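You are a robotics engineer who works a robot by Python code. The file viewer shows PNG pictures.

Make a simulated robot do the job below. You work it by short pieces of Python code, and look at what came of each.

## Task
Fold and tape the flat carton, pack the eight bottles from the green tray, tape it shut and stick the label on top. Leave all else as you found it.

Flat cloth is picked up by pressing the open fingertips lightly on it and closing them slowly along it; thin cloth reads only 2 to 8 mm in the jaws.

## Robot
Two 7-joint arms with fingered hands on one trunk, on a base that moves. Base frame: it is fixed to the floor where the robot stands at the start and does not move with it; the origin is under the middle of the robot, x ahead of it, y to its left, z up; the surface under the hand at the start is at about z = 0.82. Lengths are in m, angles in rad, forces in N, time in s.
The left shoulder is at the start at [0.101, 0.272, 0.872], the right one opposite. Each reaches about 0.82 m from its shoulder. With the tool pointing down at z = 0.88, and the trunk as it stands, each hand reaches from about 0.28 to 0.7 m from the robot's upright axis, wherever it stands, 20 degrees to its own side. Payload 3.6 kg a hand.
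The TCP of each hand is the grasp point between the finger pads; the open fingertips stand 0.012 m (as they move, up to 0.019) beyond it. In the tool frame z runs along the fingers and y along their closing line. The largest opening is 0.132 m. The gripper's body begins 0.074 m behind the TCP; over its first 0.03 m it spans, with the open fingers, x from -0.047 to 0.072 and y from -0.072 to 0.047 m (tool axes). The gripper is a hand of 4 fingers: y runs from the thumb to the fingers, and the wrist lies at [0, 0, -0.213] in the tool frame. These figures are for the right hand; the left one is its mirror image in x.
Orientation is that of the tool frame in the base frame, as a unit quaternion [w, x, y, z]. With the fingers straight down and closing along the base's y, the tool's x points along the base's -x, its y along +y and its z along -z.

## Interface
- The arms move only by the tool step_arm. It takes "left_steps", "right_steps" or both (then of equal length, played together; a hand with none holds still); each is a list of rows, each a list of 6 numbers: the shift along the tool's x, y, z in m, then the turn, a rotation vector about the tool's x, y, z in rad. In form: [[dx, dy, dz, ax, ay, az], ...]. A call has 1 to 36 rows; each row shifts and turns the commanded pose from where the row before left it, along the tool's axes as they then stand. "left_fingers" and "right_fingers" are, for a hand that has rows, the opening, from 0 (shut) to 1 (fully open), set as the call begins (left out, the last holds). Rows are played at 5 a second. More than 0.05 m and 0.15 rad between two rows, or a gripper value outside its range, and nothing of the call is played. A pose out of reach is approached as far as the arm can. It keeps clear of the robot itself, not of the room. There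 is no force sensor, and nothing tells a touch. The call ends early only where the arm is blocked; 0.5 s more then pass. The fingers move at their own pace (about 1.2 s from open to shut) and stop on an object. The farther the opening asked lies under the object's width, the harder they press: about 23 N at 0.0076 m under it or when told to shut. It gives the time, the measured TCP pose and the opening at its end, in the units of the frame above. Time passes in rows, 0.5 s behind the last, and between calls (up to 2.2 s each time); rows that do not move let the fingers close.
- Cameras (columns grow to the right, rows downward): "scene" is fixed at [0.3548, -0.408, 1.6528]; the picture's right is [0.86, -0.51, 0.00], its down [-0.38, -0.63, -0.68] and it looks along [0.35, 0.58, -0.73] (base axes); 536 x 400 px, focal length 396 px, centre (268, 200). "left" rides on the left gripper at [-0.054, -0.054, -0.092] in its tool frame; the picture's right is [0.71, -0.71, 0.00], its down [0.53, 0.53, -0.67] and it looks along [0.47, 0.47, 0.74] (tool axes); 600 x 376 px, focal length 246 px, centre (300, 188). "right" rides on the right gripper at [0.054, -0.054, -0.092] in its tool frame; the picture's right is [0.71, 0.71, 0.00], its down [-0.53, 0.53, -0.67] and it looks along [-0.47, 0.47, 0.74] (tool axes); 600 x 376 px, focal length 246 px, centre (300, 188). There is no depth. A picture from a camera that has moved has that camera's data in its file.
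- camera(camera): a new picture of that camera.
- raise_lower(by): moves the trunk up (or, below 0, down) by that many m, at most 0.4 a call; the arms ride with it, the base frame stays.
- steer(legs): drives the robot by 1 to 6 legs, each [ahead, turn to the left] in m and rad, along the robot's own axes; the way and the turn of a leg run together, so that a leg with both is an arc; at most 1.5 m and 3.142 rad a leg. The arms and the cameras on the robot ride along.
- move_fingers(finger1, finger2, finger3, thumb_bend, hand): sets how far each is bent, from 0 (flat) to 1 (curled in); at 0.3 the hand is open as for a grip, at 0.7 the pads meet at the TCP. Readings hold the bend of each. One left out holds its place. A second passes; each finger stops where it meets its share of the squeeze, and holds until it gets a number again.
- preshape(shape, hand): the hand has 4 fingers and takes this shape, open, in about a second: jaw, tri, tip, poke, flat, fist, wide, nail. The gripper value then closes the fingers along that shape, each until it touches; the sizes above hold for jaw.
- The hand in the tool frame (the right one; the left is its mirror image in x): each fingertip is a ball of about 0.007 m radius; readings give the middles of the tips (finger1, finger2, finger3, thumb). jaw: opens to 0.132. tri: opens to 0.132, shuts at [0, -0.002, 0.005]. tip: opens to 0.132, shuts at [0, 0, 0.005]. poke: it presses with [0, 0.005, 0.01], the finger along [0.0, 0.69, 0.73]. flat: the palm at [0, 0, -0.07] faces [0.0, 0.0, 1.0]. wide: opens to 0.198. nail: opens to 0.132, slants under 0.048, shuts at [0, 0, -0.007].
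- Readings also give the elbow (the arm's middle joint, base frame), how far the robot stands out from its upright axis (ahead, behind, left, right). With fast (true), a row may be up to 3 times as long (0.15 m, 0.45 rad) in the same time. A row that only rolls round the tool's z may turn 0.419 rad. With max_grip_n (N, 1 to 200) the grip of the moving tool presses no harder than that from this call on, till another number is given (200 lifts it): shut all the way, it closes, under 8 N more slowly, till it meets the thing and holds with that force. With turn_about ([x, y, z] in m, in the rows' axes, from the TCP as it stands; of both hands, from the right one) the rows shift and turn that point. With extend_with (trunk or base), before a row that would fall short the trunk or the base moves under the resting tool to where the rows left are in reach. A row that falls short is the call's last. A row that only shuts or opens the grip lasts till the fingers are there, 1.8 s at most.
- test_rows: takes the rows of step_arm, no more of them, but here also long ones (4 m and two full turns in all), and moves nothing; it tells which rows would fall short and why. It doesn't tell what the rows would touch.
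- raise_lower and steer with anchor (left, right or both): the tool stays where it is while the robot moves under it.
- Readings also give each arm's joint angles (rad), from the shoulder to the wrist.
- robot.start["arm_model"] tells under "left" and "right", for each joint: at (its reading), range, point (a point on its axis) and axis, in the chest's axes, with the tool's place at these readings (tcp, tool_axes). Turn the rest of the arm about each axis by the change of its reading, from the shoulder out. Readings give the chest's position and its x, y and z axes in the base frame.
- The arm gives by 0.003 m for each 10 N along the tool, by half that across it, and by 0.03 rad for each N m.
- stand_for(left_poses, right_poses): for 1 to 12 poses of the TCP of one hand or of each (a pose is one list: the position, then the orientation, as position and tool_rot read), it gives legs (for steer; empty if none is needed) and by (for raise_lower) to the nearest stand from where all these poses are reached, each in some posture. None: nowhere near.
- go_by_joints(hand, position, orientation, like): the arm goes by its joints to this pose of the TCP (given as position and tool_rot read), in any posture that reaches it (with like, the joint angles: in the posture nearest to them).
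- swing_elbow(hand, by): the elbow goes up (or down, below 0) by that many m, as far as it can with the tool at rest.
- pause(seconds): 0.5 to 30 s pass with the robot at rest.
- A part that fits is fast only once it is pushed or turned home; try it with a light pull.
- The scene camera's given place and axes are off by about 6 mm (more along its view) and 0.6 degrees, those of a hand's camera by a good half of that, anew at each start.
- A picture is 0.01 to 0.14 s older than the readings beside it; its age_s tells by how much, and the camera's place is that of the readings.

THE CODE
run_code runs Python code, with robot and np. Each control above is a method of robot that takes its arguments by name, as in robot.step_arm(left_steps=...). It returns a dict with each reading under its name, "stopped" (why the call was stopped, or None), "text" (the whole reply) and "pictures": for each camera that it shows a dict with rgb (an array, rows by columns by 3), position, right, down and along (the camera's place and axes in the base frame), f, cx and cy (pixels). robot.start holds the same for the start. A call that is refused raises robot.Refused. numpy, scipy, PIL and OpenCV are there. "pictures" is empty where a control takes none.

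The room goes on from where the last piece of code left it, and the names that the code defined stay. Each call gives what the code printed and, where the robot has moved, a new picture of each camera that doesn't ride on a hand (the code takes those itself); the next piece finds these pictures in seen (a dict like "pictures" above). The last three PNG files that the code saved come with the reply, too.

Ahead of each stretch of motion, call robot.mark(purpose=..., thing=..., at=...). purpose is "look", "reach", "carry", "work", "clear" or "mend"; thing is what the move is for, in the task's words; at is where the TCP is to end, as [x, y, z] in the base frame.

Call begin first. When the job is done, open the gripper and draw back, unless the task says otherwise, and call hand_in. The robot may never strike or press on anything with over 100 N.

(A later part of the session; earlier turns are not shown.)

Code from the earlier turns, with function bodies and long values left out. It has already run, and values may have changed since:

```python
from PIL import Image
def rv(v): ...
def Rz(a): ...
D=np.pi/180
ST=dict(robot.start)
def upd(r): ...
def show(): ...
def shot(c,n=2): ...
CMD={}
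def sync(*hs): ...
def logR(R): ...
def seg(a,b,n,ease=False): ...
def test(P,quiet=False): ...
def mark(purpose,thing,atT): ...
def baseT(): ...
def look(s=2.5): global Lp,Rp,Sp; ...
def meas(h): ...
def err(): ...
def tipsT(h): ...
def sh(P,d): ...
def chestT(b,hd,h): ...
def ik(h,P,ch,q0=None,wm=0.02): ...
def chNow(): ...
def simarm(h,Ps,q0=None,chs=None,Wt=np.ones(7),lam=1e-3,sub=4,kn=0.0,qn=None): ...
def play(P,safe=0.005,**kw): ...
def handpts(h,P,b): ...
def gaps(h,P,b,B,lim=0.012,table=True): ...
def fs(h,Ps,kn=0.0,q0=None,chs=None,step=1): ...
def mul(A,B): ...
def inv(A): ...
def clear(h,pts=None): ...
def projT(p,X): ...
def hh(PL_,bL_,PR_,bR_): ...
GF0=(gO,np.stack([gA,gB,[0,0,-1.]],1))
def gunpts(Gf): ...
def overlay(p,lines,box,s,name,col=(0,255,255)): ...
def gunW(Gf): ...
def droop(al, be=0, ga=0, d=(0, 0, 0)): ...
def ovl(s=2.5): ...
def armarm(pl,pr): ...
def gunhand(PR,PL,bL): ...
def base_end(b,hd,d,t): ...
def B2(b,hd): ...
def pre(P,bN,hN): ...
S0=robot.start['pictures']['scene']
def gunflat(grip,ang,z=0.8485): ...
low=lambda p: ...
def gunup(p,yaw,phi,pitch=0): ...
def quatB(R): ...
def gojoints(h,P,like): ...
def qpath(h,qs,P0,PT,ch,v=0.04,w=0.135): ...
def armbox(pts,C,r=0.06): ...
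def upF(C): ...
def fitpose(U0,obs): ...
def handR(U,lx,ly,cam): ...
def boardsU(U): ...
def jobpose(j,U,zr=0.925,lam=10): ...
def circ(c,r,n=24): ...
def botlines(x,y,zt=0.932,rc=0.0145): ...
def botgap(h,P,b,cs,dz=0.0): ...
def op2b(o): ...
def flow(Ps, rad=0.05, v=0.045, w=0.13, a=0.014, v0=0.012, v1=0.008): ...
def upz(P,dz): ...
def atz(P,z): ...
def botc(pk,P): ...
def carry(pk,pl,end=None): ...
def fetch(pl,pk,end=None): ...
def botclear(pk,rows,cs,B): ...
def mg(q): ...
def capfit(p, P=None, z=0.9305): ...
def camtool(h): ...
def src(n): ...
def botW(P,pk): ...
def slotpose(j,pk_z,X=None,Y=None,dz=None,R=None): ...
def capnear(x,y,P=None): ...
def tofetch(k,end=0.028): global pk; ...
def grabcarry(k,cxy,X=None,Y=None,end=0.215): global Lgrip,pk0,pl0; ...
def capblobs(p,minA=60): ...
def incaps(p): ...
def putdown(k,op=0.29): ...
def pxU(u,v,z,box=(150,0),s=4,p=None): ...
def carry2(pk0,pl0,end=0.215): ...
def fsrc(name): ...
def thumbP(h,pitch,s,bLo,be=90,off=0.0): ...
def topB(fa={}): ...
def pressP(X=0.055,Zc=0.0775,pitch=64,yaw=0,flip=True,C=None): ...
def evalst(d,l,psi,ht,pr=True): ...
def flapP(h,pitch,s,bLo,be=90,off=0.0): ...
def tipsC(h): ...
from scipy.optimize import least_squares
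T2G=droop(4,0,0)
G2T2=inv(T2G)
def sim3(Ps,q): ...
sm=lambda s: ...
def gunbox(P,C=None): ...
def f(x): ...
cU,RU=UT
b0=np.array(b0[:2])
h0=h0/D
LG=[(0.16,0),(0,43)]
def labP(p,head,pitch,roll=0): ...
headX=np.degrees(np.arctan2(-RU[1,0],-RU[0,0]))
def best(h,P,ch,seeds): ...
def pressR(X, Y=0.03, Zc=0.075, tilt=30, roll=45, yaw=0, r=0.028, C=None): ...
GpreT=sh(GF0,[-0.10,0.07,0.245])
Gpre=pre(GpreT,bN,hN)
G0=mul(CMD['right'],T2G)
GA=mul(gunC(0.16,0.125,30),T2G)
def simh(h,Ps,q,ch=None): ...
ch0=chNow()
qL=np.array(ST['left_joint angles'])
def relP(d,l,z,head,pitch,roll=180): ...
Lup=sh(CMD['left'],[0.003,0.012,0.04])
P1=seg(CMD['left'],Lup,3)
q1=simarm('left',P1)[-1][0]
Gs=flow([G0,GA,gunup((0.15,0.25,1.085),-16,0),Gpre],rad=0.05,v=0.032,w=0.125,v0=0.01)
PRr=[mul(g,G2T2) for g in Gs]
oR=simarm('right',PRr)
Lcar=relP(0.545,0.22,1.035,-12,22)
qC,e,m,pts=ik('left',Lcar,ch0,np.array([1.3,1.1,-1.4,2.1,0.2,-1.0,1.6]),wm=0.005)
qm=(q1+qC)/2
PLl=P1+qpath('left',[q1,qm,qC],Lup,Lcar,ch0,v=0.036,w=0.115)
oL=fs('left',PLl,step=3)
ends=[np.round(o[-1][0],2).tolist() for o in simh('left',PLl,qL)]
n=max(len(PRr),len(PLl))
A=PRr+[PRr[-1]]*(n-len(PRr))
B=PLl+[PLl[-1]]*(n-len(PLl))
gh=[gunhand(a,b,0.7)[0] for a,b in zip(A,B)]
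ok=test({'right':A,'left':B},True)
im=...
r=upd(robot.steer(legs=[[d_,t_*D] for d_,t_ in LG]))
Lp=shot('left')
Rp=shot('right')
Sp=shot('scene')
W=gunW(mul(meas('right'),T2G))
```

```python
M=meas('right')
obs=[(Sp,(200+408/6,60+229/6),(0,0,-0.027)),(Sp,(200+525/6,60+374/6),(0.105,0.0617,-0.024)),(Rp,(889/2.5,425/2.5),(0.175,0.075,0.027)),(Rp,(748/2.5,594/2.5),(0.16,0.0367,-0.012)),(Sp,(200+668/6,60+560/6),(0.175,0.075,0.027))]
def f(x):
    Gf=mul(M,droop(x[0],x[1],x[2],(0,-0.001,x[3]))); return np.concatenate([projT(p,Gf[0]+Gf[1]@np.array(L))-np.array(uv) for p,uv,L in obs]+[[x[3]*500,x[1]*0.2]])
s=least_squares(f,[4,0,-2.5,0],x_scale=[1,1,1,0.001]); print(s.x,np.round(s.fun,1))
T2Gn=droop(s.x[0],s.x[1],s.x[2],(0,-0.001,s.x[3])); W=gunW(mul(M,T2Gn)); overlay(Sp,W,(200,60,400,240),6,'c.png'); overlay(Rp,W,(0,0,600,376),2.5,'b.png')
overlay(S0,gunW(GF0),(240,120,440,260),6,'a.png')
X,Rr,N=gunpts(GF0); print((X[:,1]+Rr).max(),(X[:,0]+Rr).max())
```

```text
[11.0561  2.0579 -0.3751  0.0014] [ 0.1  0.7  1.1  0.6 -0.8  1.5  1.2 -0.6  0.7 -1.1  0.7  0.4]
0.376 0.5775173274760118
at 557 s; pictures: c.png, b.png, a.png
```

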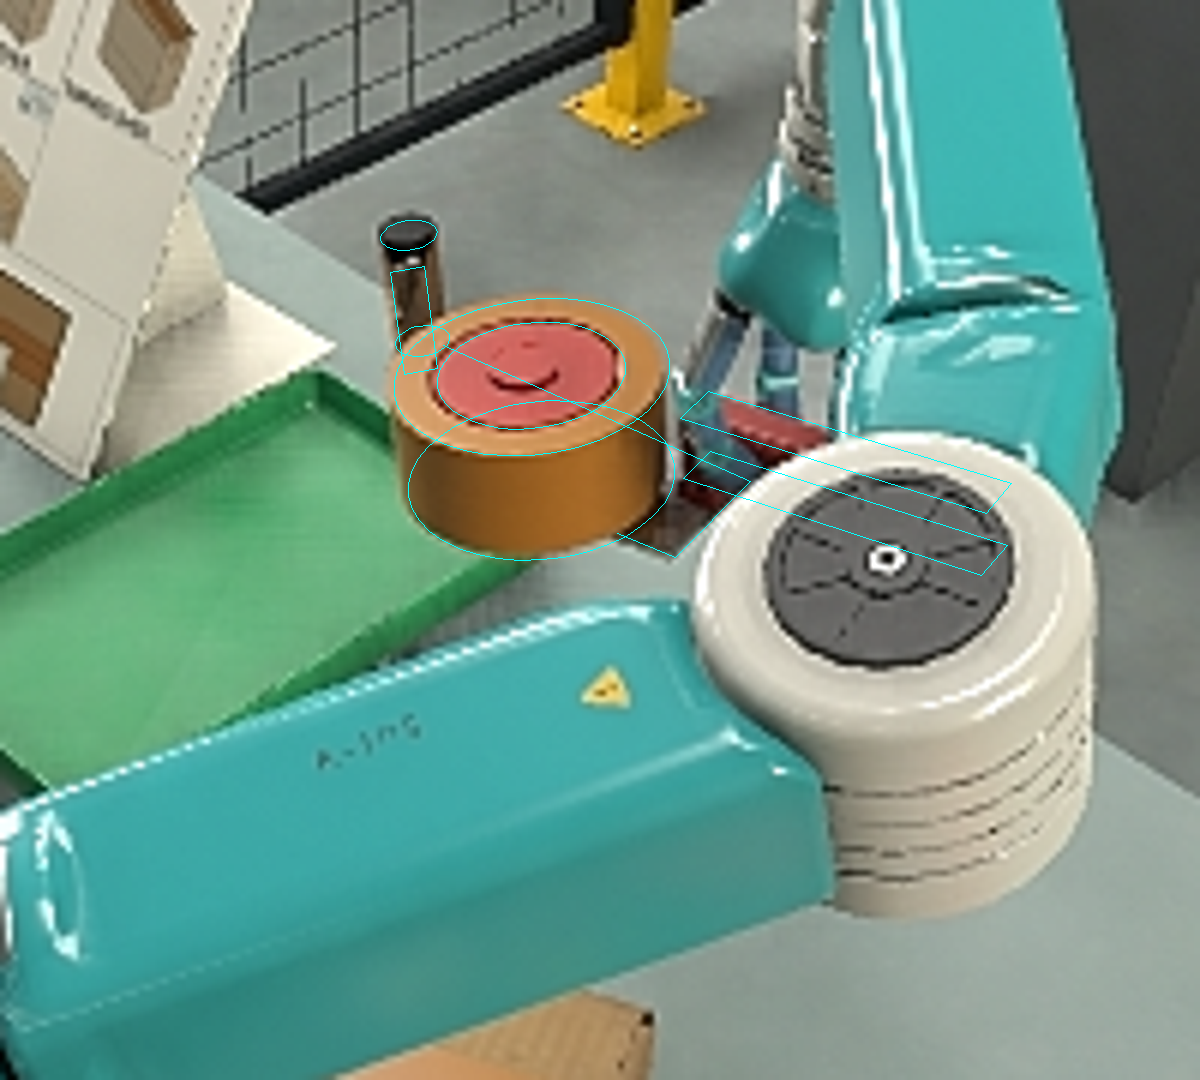

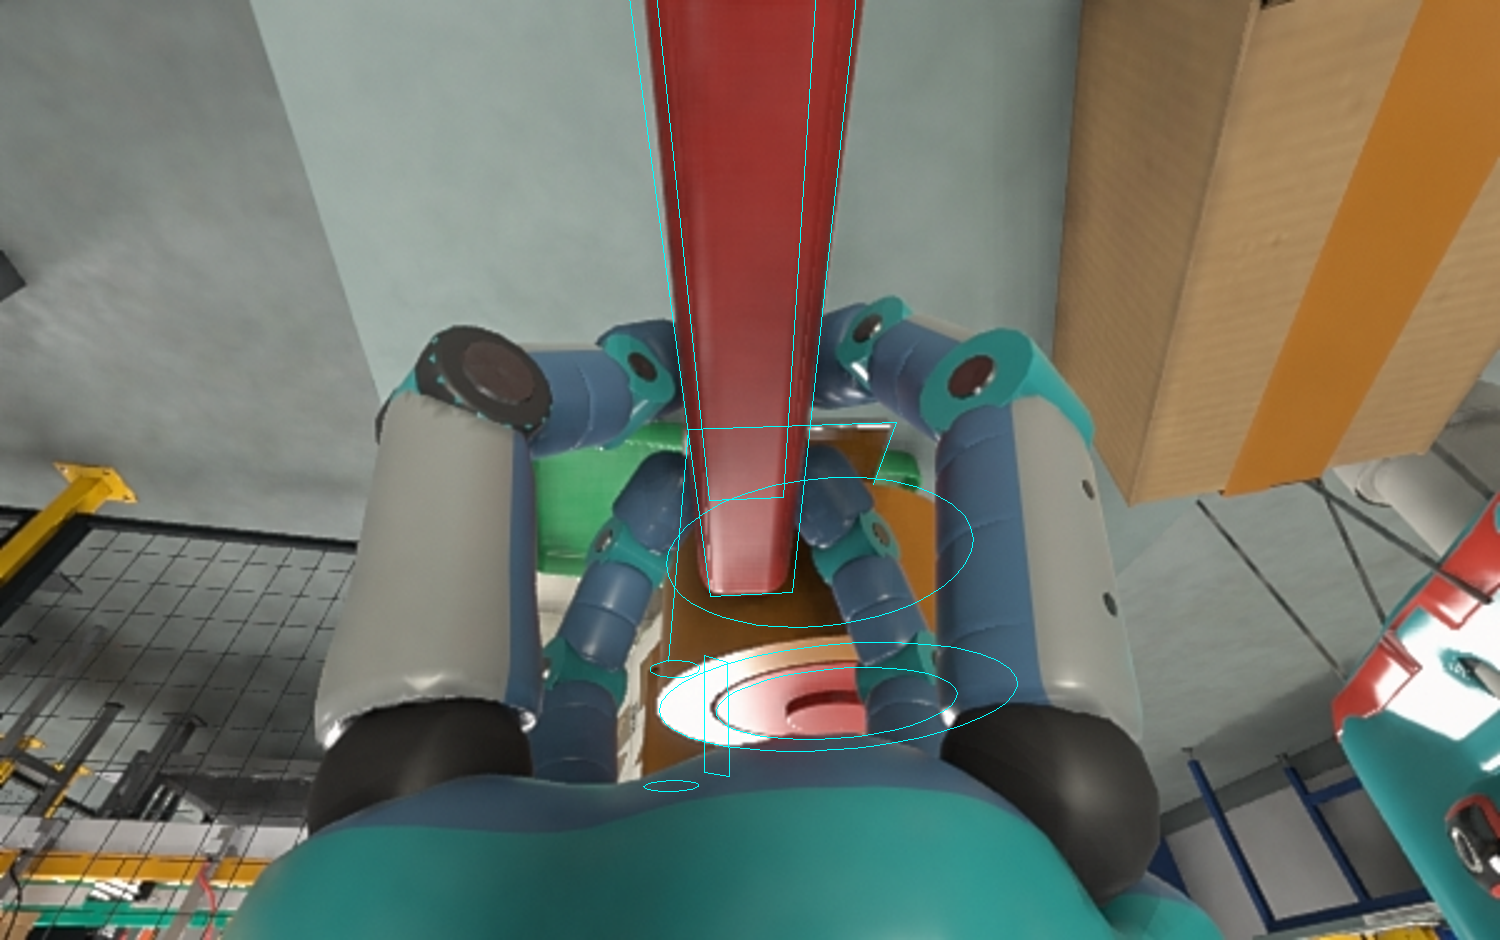

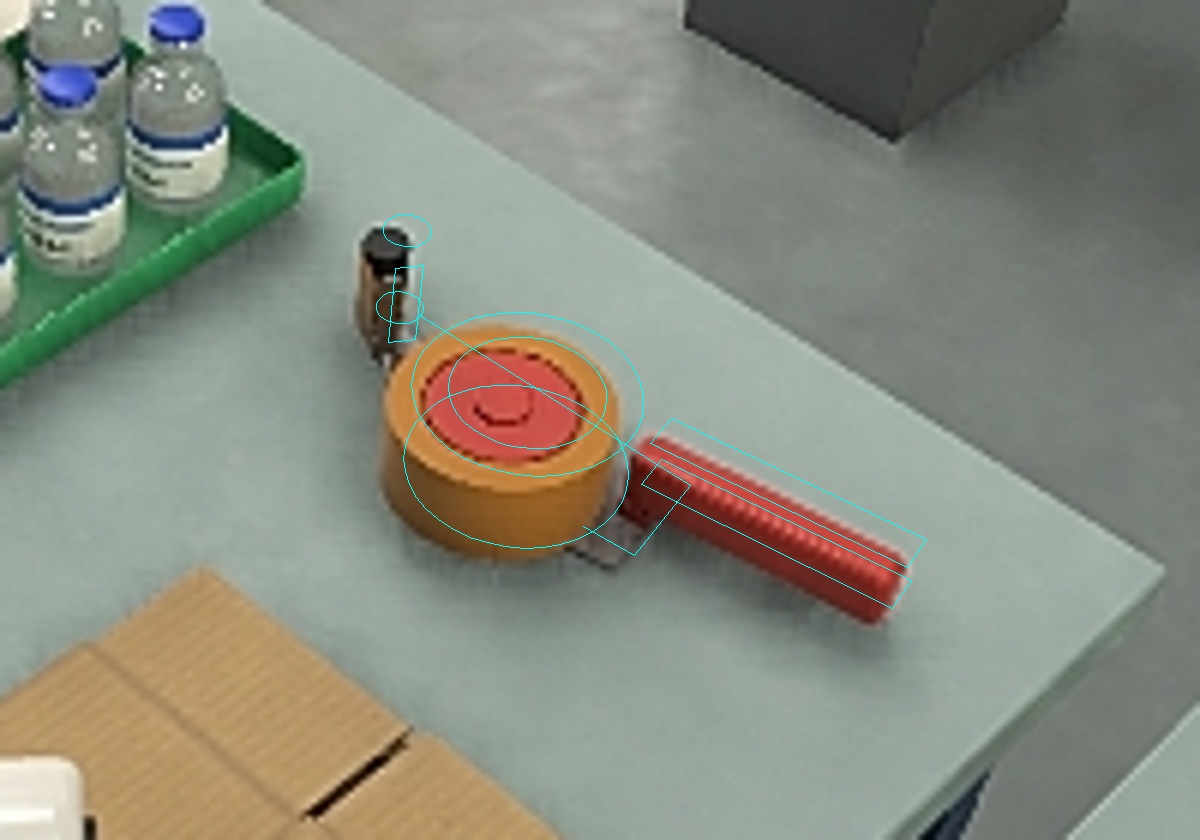

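```python
S0c=dict(Sp); S0c['rgb']=S0['rgb']; overlay(S0c,gunW(GF0),(240,120,440,260),6,'a.png')
T2Gs=droop(10.0,1.5,-1.0,(0,-0.001,0.0005)); PH=mul(sh(GF0,[0,0,0.001]),inv(T2Gs)); print(PH[0],PH[1][:,2])
PR=flow([CMD['right'],sh(PH,[0,0,0.075]),PH],rad=0.05,v=0.035,w=0.11,a=0.006,v0=0.01,v1=0.004)
oR=fs('right',PR,step=2); test({'right':PR})
T2G=T2Gn; G2T2=inv(T2G); print([round(float(low(p)),3) for p in PR])
```

```text
[0.5492 0.1529 0.8541] [-0.0611  0.1643 -0.9845]
0 [0.465 0.21  1.086] q [ 1.5   1.46 -1.24  1.37  1.85 -1.69 -1.77] elb [0.24 0.02 1.25] wr [0.47 0.2  1.24] {} 
2 [0.483 0.198 1.051] q [ 1.43  1.45 -1.26  1.29  1.85 -1.62 -1.85] elb [0.25 0.02 1.23] wr [0.49 0.18 1.21] {} 
4 [0.512 0.178 0.999] q [ 1.33  1.38 -1.28  1.12  1.86 -1.53 -2.01] elb [0.26 0.03 1.21] wr [0.52 0.16 1.16] {} 
6 [0.539 0.16  0.941] q [ 1.24  1.26 -1.29  0.85  1.89 -1.47 -2.2 ] elb [0.27 0.05 1.18] wr [0.55 0.14 1.1 ] {} 
8 [0.549 0.153 0.891] q [ 1.17  1.16 -1.29  0.68  1.91 -1.41 -2.31] elb [0.28 0.07 1.15] wr [0.56 0.13 1.05] {} 
10 [0.549 0.153 0.861] q [ 1.13  1.1  -1.29  0.61  1.91 -1.38 -2.35] elb [0.28 0.08 1.13] wr [0.56 0.13 1.02] {} 
11 [0.549 0.153 0.854] q [ 1.12  1.09 -1.29  0.59  1.91 -1.37 -2.36] elb [0.28 0.09 1.13] wr [0.56 0.13 1.01] {} 
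12 rows; every row is in reach
right fingertips at the last pose, as now bent (base frame): [[0.952, 0.071, 0.848], [0.942, 0.097, 0.852], [0.969, 0.108, 0.852], [0.978, 0.082, 0.847]]
[1.026, 1.013, 0.996, 0.974, 0.95, 0.925, 0.898, 0.872, 0.85, 0.832, 0.82, 0.813]
at 557 s; pictures: scene, a.png
```

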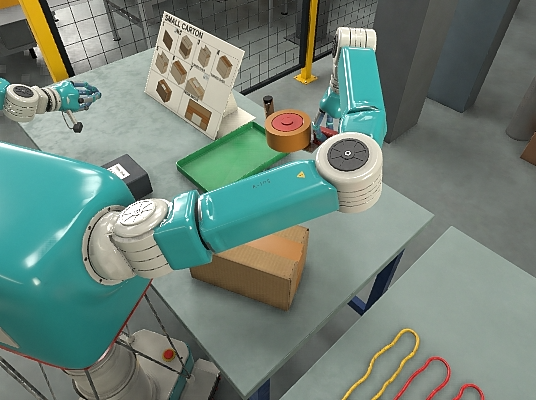

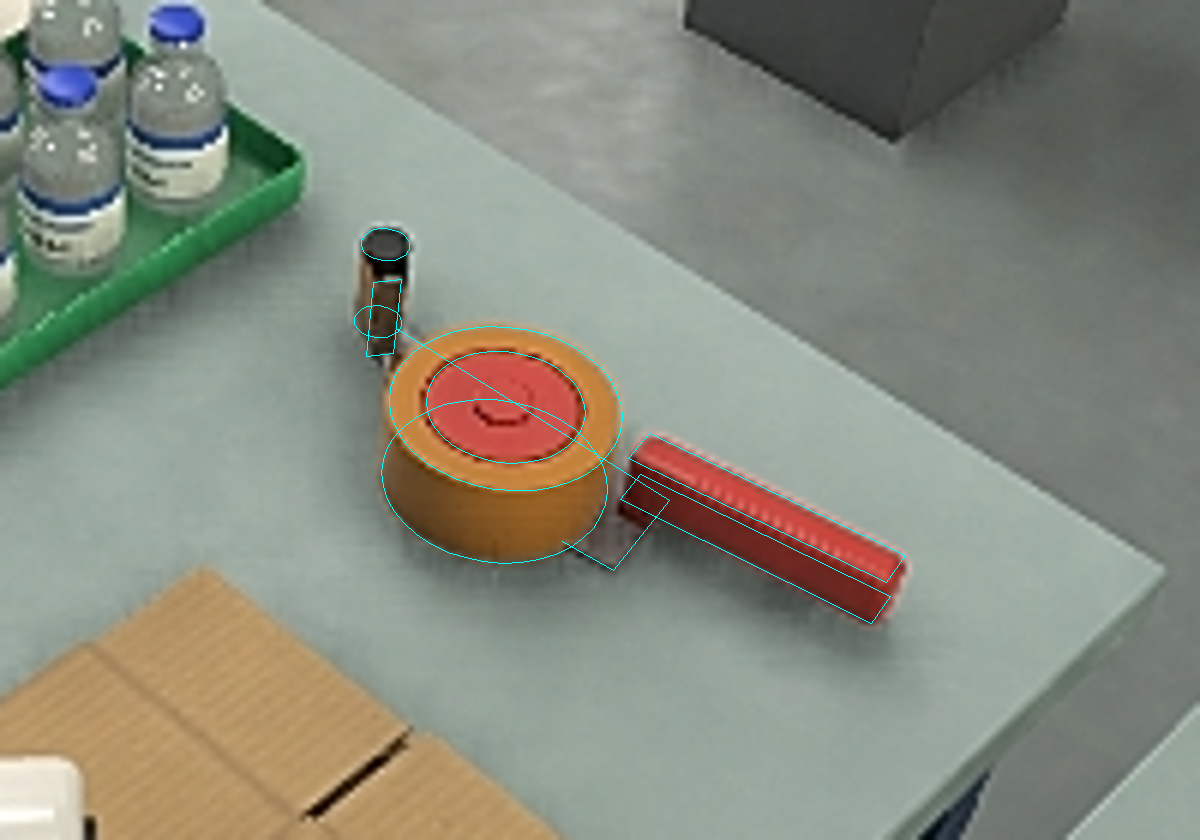

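```python
mark('carry','tape gun',PH[0])
play({'right':PR}); err(); look()
T2G=T2Gs; G2T2=inv(T2G)
overlay(Sp,gunW(GF0),(240,120,440,260),6,'c.png'); overlay(Rp,gunW(GF0),(0,0,600,376),2.5,'b.png')
```

```text
right elbow z 1.119..1.246 end [0.28 0.09 1.12] q [ 1.09  1.08 -1.17  0.59  1.82 -1.4  -2.35] min|q6| 1.40 margin 0.31 (j6) err 0.000 {}
left pos [0.1711 0.8481 1.0346] err mm [ 0.   0.2 -0.1] rot err [-0.  0. -0.] w 0.0 bend [0.69, 0.71, 0.69, 0.72] q [ 1.74  1.24 -1.93  2.29  0.12 -1.    1.97] elb z 1.2634
right pos [0.5487 0.1529 0.855 ] err mm [-0.5 -0.   0.9] rot err [ 0.007  0.005 -0.002] w 0.0301 bend [0.62, 0.62, 0.62, 0.61] q [ 1.12  1.1  -1.26  0.62  1.91 -1.38 -2.35] elb z 1.1251
at 560 s; pictures: scene, a.png, c.png, b.png
```

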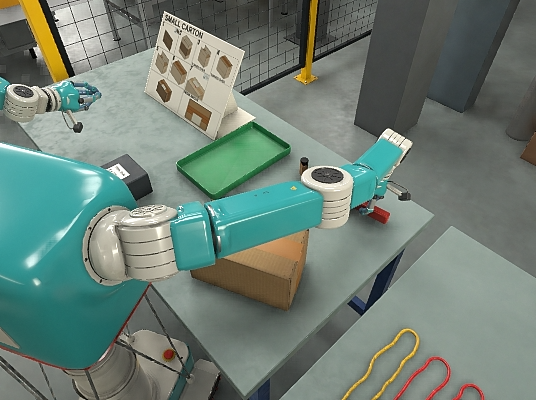

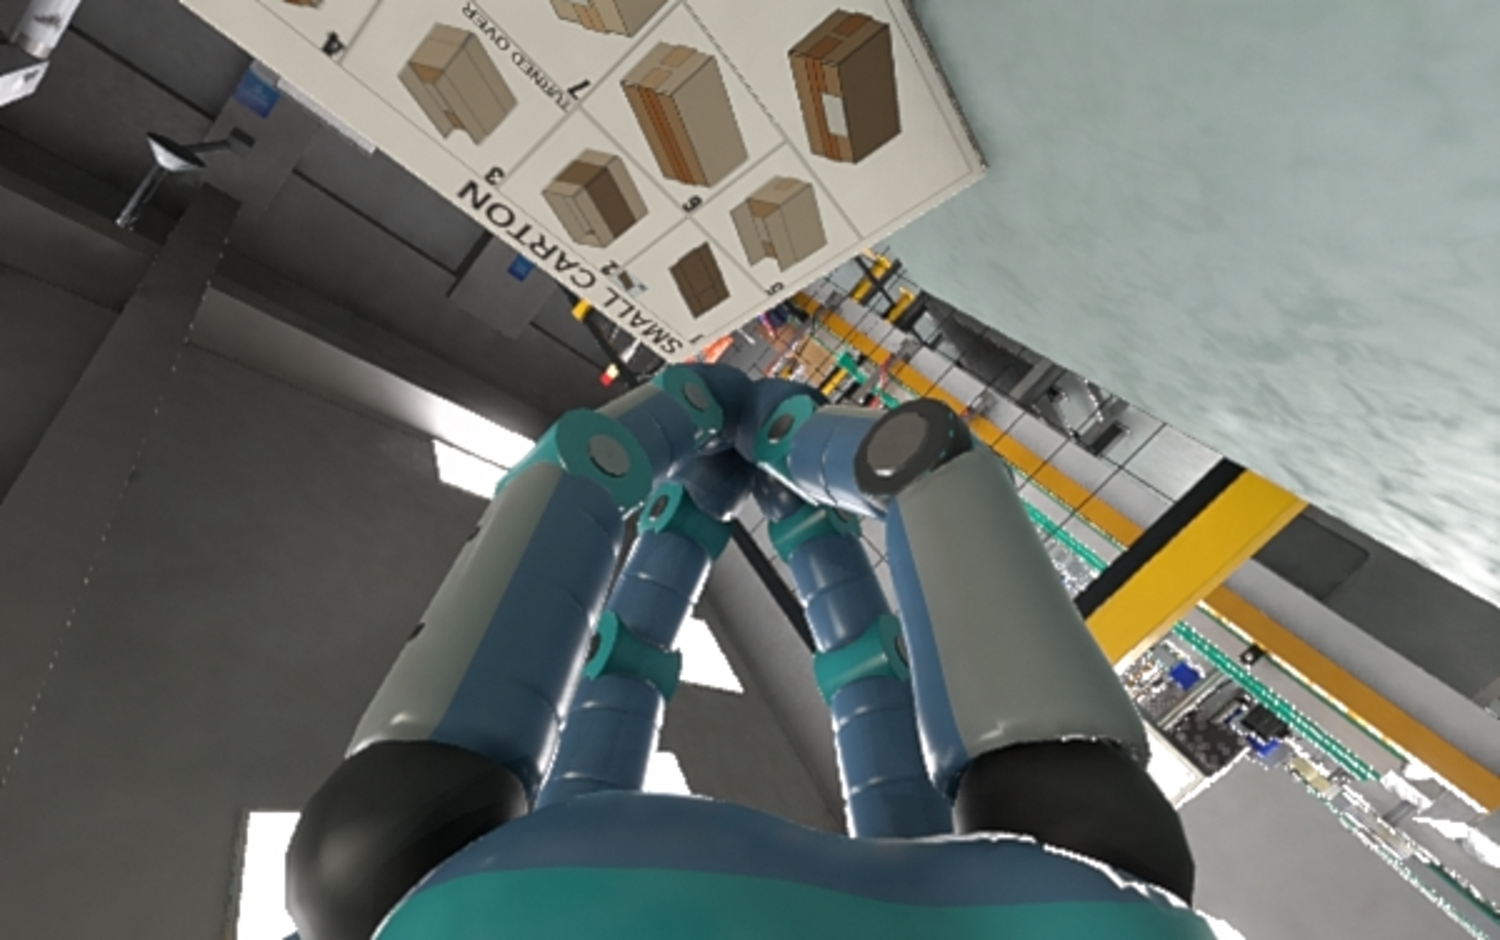

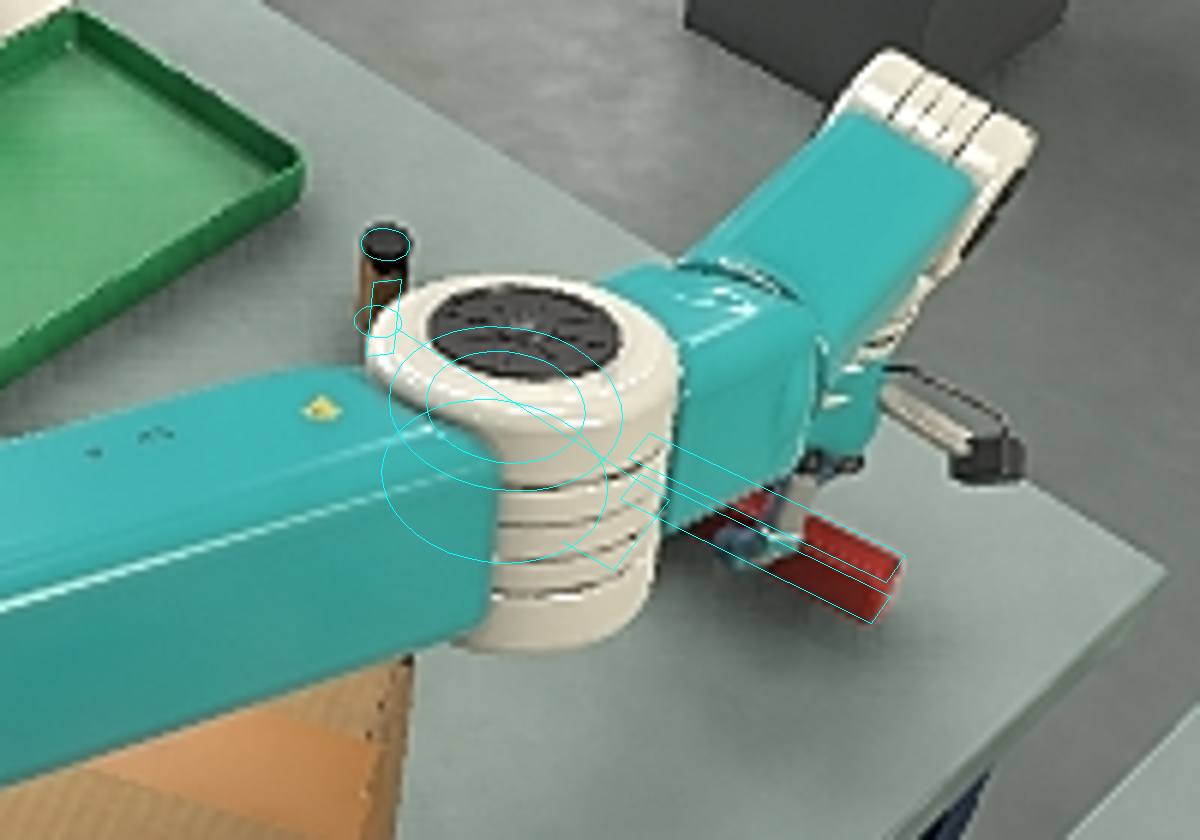

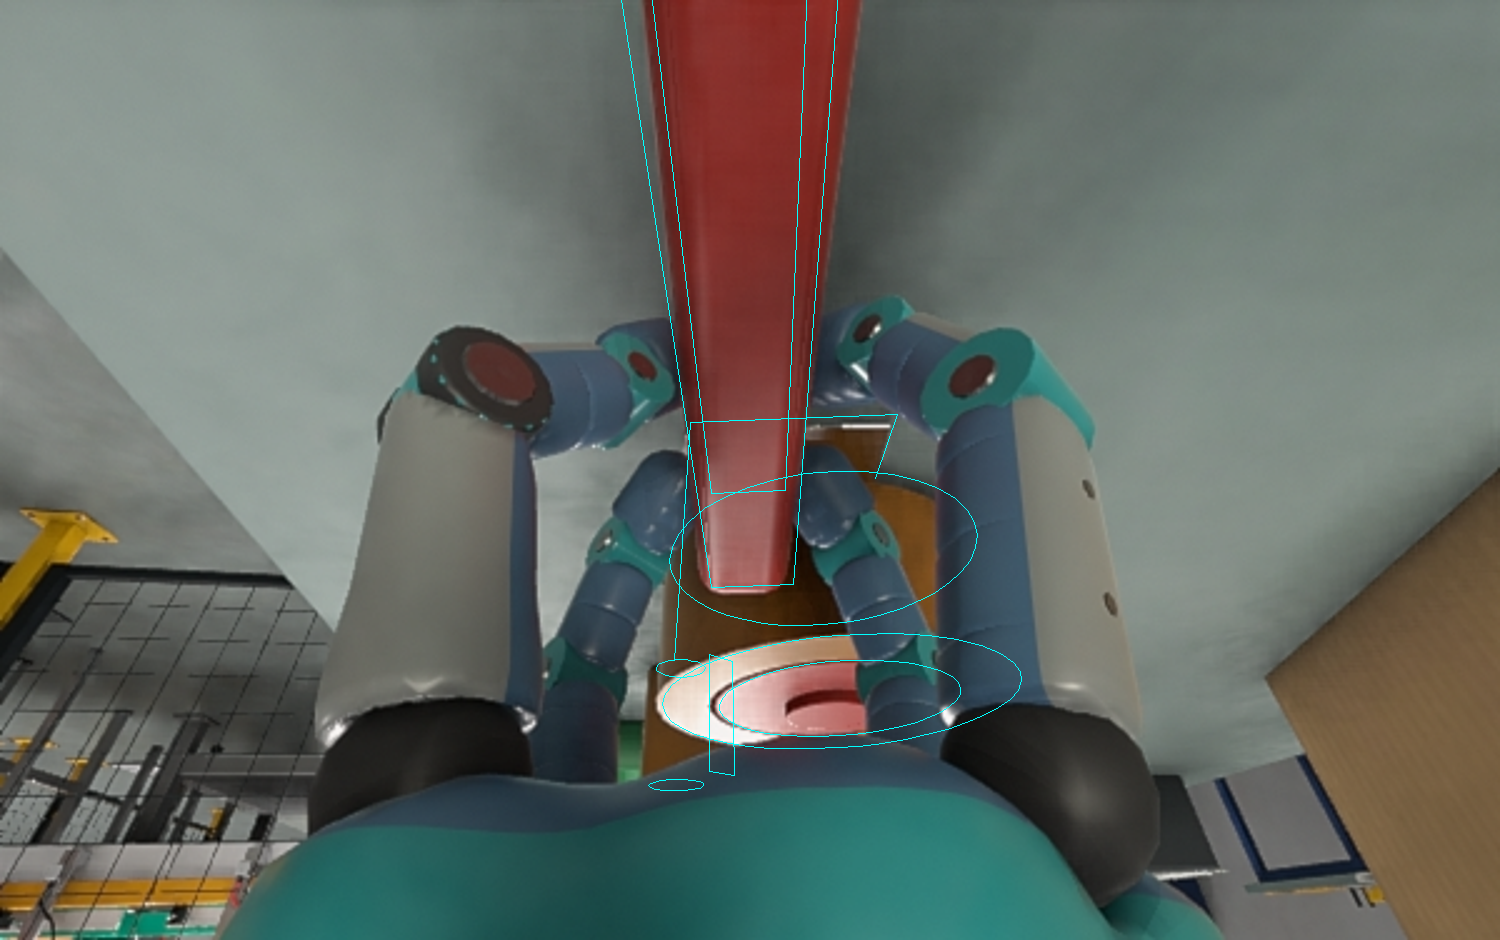

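```python
mark('clear','tape gun',PH[0]+[0,0,0.12])
p0=sh(CMD['right'],[0,0,-0.002])
play({'right':[p0]*4},right_fingers=0.6); err()
r=upd(robot.raise_lower(by=0.12)); print(r['stopped']); sync(); HOLD=False; show(); look()
overlay(Sp,gunW(GF0),(240,120,440,260),6,'c.png'); overlay(Rp,gunW(GF0),(0,0,600,376),2.5,'b.png')
b0,h0=baseT(); b0=np.array(b0[:2]); h0=h0/D
LG2=(-0.12,-37); bL,hL=base_end(b0,h0,*LG2); print(bL,hL)
```

```text
right elbow z 1.121..1.123 end [0.28 0.09 1.12] q [ 1.1   1.08 -1.22  0.59  1.86 -1.38 -2.35] min|q6| 1.37 margin 0.56 (j4) err 0.000 {}
left pos [0.1712 0.8478 1.0345] err mm [ 0.1 -0.1 -0.2] rot err [-0. -0. -0.] w 0.0 bend [0.69, 0.71, 0.69, 0.72] q [ 1.74  1.24 -1.93  2.29  0.12 -1.    1.97] elb z 1.2597
right pos [0.5485 0.1526 0.8523] err mm [-0.7 -0.3  0.2] rot err [ 0.001 -0.001 -0.002] w 0.0782 bend [0.46, 0.46, 0.46, 0.46] q [ 1.11  1.11 -1.26  0.63  1.9  -1.36 -2.34] elb z 1.1253
None
left T [0.1709 0.8471 1.154 ] z [ 0.8848  0.2743 -0.3767] x [-0.2965  0.955  -0.0011] q [ 0.9   1.13 -0.94  2.26  0.27 -1.11  1.3 ] w 0.0 elbow [-0.2483  0.9649  1.2254]
right T [0.5479 0.1514 0.9702] z [-0.0609  0.1649 -0.9844] x [-0.5764 -0.811  -0.1001] q [ 0.94  0.96 -0.58  0.54  1.31 -1.54 -2.37] w 0.0787 elbow [0.2711 0.0962 1.2118]
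stopped None t 563.4 base [-0.1918  0.399   0.    ] 28.621637218183785 chest [-0.1886  0.3961  1.2773] [ 0.758  0.652 -0.005] [0.593, 0.26, 0.59, 0.69] [-0.551, 0.125]
[-0.3123  0.4033] -8.378362781816215
at 563 s; pictures: scene, a.png, c.png, b.png
```

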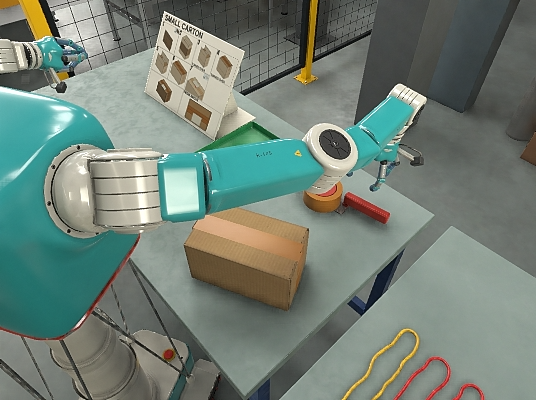

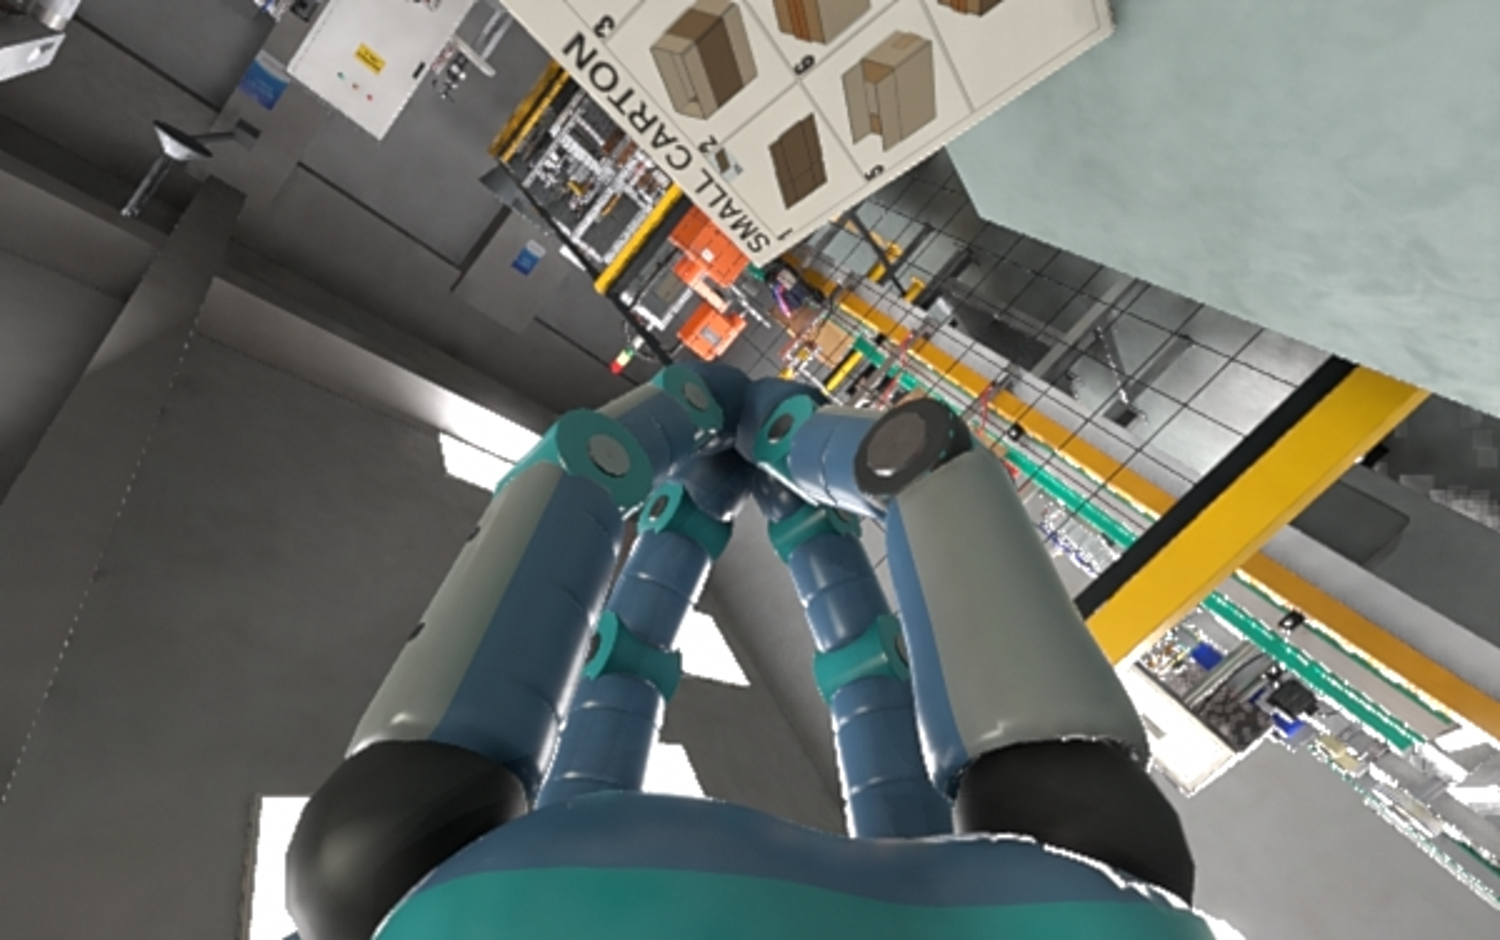

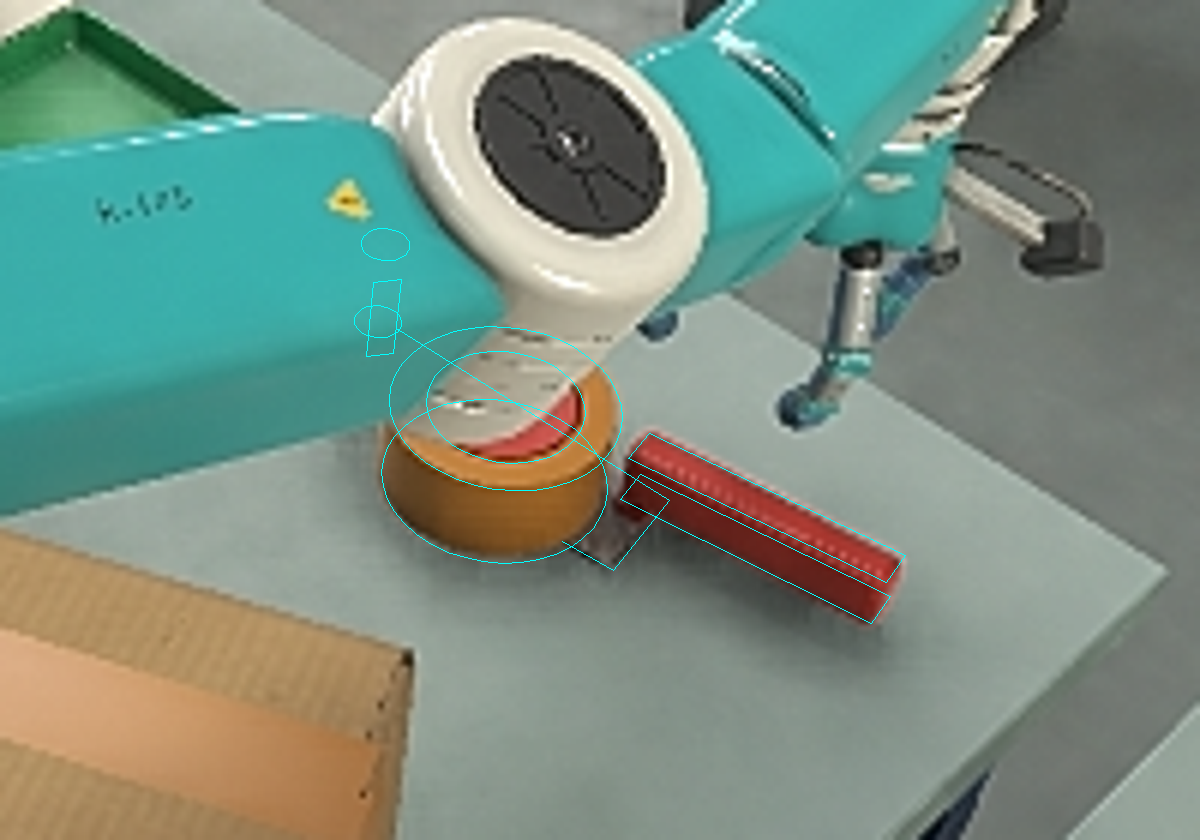

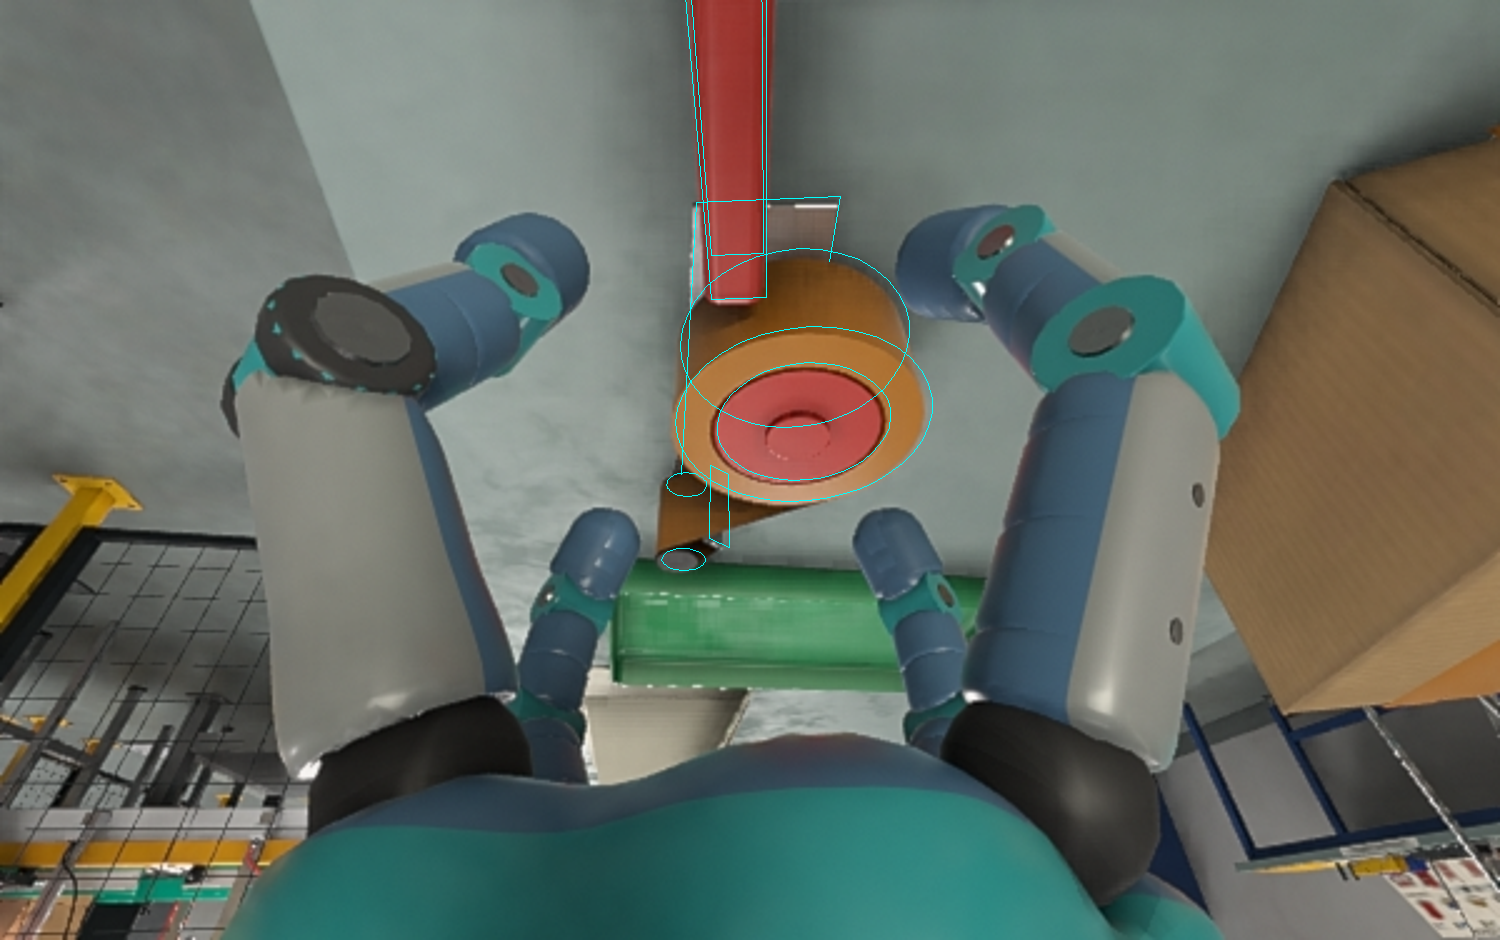

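```python
HT=0.425
Rhov=pressR(-0.085,Zc=0.15,roll=-45); Rpre=pre(Rhov,bL,hL)
Lhov=labP([-0.045,0.667,0.935],0,0,180); Lpre=pre(Lhov,bL,hL); print(Rpre[0],Lpre[0])
PR=flow([CMD['right'],(Rpre[0]*0.4+CMD['right'][0]*0.6+[0,0,0.03],CMD['right'][1]@rv(0.3*logR(CMD['right'][1].T@Rpre[1]))),Rpre],rad=0.1,v=0.042,w=0.13)
mid=(CMD['left'][0]*0.45+Lpre[0]*0.55+[0.02,0.02,-0.03],CMD['left'][1]@rv(0.6*logR(CMD['left'][1].T@Lpre[1])))
PL=flow([CMD['left'],mid,Lpre],rad=0.1,v=0.04,w=0.13)
oR=fs('right',PR,step=2); oL=fs('left',PL,step=2)
Bd={'top':(cU+RU@np.array([-0.125,-0.072,0.068]),RU[:,0],RU[:,1],0.25,0.144)}
print([gaps('right',p,0.5,Bd,0.06) for p in PR]); print([gaps('left',p,[0,0.4,0,0.4],Bd,0.06) for p in PL])
test({'right':PR},True); test({'left':PL},True)
for s_ in np.linspace(0,1,6):
    b,hd=base_end(b0,h0,LG2[0]*s_,LG2[1]*s_); Tm=mul(B2(b,hd),inv(B2(b0,h0))); print(np.round(mul(Tm,Lpre)[0],3),np.round(mul(Tm,Rpre)[0],3))
chL=chestT(bL,hL,HT)
Ppick=labP([0.040,0.667,0.893],0,0,180); Pplace=labP(cU+RU@np.array([0.038,0.030,0.087]),headX,42,180)
Pc=flow([Lhov,sh(Ppick,[-0.04,0,0]),Ppick,sh(Ppick,[-0.02,0,0.03]),labP([0.07,0.58,1.03],-20,15,180),sh(Pplace,[-0.01,0.02,0.07]),Pplace],rad=0.02,v=0.04)
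o=fs('left',Pc,q0=oL[-1][0],chs=[chL],step=2)
```

```text
[0.3785 0.4993 1.0529] [-0.141   0.7675  0.935 ]
0 [0.541 0.166 0.977] q [ 0.91  0.97 -0.57  0.64  1.32 -1.57 -2.33] elb [0.27 0.09 1.21] wr [0.55 0.14 1.13] {} 
2 [0.513 0.223 1.002] q [ 0.88  0.98 -0.54  0.9   1.37 -1.65 -2.21] elb [0.27 0.08 1.2 ] wr [0.53 0.19 1.16] {} 
4 [0.48  0.291 1.026] q [ 0.91  0.93 -0.54  1.05  1.42 -1.72 -2.16] elb [0.27 0.1  1.2 ] wr [0.51 0.25 1.18] {} 
6 [0.446 0.36  1.039] q [ 0.97  0.83 -0.56  1.08  1.46 -1.77 -2.2 ] elb [0.28 0.13 1.2 ] wr [0.49 0.32 1.19] {} 
8 [0.412 0.431 1.046] q [ 1.06  0.68 -0.6   1.01  1.48 -1.8  -2.31] elb [0.28 0.18 1.2 ] wr [0.47 0.39 1.19] {} 
10 [0.384 0.487 1.052] q [ 1.14  0.54 -0.63  0.88  1.5  -1.82 -2.44] elb [0.27 0.23 1.21] wr [0.45 0.45 1.19] {} 
11 [0.378 0.499 1.053] q [ 1.17  0.51 -0.64  0.84  1.5  -1.82 -2.48] elb [0.27 0.25 1.21] wr [0.45 0.46 1.19] {} 
0 [0.158 0.845 1.141] q [ 0.83  1.13 -0.95  2.29  0.17 -1.13  1.34] elb [-0.26  0.96  1.21] wr [0.02 0.8  1.2 ] {} 
2 [0.11  0.837 1.093] q [ 0.6   1.12 -0.99  2.39 -0.19 -1.21  1.45] elb [-0.3   0.95  1.17] wr [-0.03  0.78  1.14] {} 
4 [0.054 0.828 1.041] q [ 0.35  1.08 -1.08  2.41 -0.62 -1.26  1.57] elb [-0.35  0.93  1.13] wr [-0.08  0.76  1.07] {} 
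6 [-0.007  0.812  0.998] q [ 0.14  1.04 -1.18  2.36 -1.01 -1.31  1.7 ] elb [-0.39  0.9   1.1 ] wr [-0.14  0.73  1.02] {} 
8 [-0.072  0.791  0.964] q [-0.04  1.01 -1.28  2.27 -1.34 -1.41  1.84] elb [-0.43  0.87  1.09] wr [-0.2   0.7   0.97] {} 
10 [-0.129  0.772  0.94 ] q [-0.17  0.97 -1.35  2.15 -1.56 -1.52  1.96] elb [-0.46  0.84  1.08] wr [-0.26  0.68  0.94] {} 
11 [-0.141  0.768  0.935] q [-0.19  0.95 -1.36  2.12 -1.6  -1.54  1.99] elb [-0.47  0.84  1.08] wr [-0.27  0.67  0.93] {} 
[{}, {}, {}, {}, {}, {}, {}, {}, {}, {}, {}, {}]
[{}, {}, {}, {}, {}, {}, {}, {}, {}, {}, {}, {}]
[-0.141  0.768  0.935] [0.378 0.499 1.053]
[-0.118  0.752  0.935] [0.363 0.42  1.053]
[-0.097  0.735  0.935] [0.337 0.343 1.053]
[-0.078  0.714  0.935] [0.301 0.27  1.053]
[-0.063  0.691  0.935] [0.257 0.202 1.053]
[-0.05   0.667  0.935] [0.203 0.14  1.053]
0 [-0.037  0.667  0.923] q [-0.17  0.93 -1.35  2.09 -1.58 -1.54  2.  ] elb [-0.26  0.92  1.07] wr [-0.19  0.67  0.92] {} 
2 [0.022 0.667 0.894] q [-0.06  0.89 -1.28  1.95 -1.46 -1.45  2.07] elb [-0.23  0.9   1.06] wr [-0.14  0.67  0.89] {} 
4 [0.03  0.641 0.955] q [-0.02  1.02 -1.27  2.26 -1.32 -1.36  1.86] elb [-0.21  0.93  1.09] wr [-0.13  0.66  0.97] {} 
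6 [0.056 0.597 1.012] q [ 0.16  1.12 -1.22  2.51 -0.93 -1.24  1.62] elb [-0.16  0.94  1.12] wr [-0.09  0.64  1.04] {} 0.002
8 [0.078 0.531 1.034] q [ 0.41  1.05 -1.2   2.51 -0.51 -1.22  1.38] elb [-0.1   0.91  1.12] wr [-0.05  0.6   1.07] {} 0.023
10 [0.096 0.456 1.038] q [ 0.66  0.89 -1.2   2.47 -0.16 -1.21  1.22] elb [-0.04  0.86  1.12] wr [-0.02  0.54  1.11] {} 
12 [0.114 0.382 1.042] q [ 0.9   0.75 -1.22  2.29  0.18 -1.13  1.1 ] elb [0.02 0.8  1.14] wr [0.02 0.48 1.13] {} 
14 [0.132 0.308 1.046] q [ 1.11  0.61 -1.24  2.03  0.51 -0.99  0.93] elb [0.06 0.74 1.18] wr [0.06 0.41 1.14] {} 
16 [0.148 0.251 1.018] q [ 1.2   0.46 -1.31  1.73  0.71 -0.83  0.75] elb [0.07 0.68 1.19] wr [0.09 0.36 1.12] {} 
18 [0.153 0.24  0.979] q [ 1.16  0.39 -1.34  1.61  0.66 -0.75  0.73] elb [0.06 0.67 1.16] wr [0.1  0.35 1.08] {}
at 563 s; pictures: scene
```

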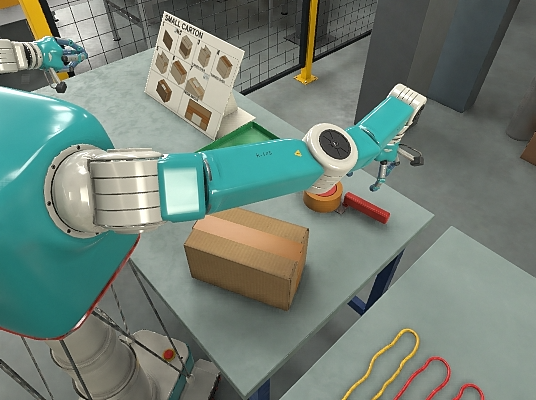

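```python
mark('reach','label',Lhov[0])
r=upd(robot.preshape(shape='tip',hand='left')); print(r['stopped'],ST['left_bend'])
n=max(len(PR),len(PL)); PR+=[PR[-1]]*(n-len(PR)); PL+=[PL[-1]]*(n-len(PL))
play({'left':PL,'right':PR},left_fingers=0.25,right_fingers=0.3); err()
r=upd(robot.steer(legs=[[LG2[0],LG2[1]*D]])); print(r['stopped']); sync(); show(); look()
print(np.round((tipsT('left')-meas('left')[0])@meas('left')[1],4),np.round((tipsT('right')-meas('right')[0])@meas('right')[1],4))
def labW(x0=0.027,x1=0.128,y0=0.635,y1=0.699,z=0.893):
    c=[np.array(p) for p in ((x0,y0,z),(x1,y0,z),(x1,y1,z),(x0,y1,z),(x0,y0,z))]; return [c[i:i+2] for i in range(4)]
overlay(Lp,labW(),(0,0,600,376),2.5,'a.png'); overlay(Sp,labW(),(50,130,170,230),10,'c.png')
```

```text
None [0.14, 0.32, 0.14, 0.32]
  left elbow z 1.079..1.212 end [-0.48  0.83  1.08] q [-0.25  0.94 -1.29  2.12 -1.62 -1.49  1.99] min|q6| 1.13 margin 0.10 (j4) err 0.000 {}
  right elbow z 1.195..1.208 end [0.27 0.25 1.21] q [ 1.16  0.5  -0.61  0.84  1.47 -1.84 -2.48] min|q6| 1.57 margin 0.17 (j6) err 0.000 {}
left pos [-0.141   0.7703  0.9354] err mm [-0.   2.8  0.4] rot err [-0.001 -0.002  0.001] w 0.0327 bend [0.05, 0.6, 0.09, 0.6] q [-0.21  0.96 -1.34  2.14 -1.61 -1.53  1.98] elb z 1.0781
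right pos [0.3794 0.5005 1.0529] err mm [ 0.9  1.2 -0. ] rot err [0.    0.001 0.003] w 0.0399 bend [0.58, 0.58, 0.58, 0.58] q [ 1.16  0.49 -0.58  0.84  1.45 -1.86 -2.48] elb z 1.202
None
left T [-0.0444  0.6601  0.9351] z [1.     0.0032 0.0005] x [-0.0032  1.     -0.0012] q [-0.21  0.96 -1.34  2.14 -1.61 -1.53  1.98] w 0.0327 elbow [-0.2675  0.9114  1.0763]
right T [0.2092 0.1333 1.0534] z [-0.2264  0.4475 -0.8651] x [-0.3554 -0.8649 -0.3544] q [ 1.16  0.5  -0.58  0.84  1.45 -1.86 -2.48] w 0.0399 elbow [-0.0266 -0.0006  1.2047]
stopped None t 570.8 base [-0.3085  0.3947  0.    ] -7.703886993110402 chest [-0.3057  0.3939  1.2746] [ 0.998  0.065 -0.005] [0.666, 0.258, 0.589, 0.428] [-0.551, 0.124]
[[-0.0963  0.0004 -0.0092]
 [-0.0003  0.0235  0.0048]
 [ 0.0923  0.0007 -0.0059]
 [ 0.     -0.023   0.0054]] [[ 0.027  -0.      0.005 ]
 [-0.001   0.0266  0.0044]
 [-0.0265 -0.0007  0.0051]
 [-0.0001 -0.0257  0.0051]]
at 571 s; pictures: scene, b.png, a.png, c.png
```

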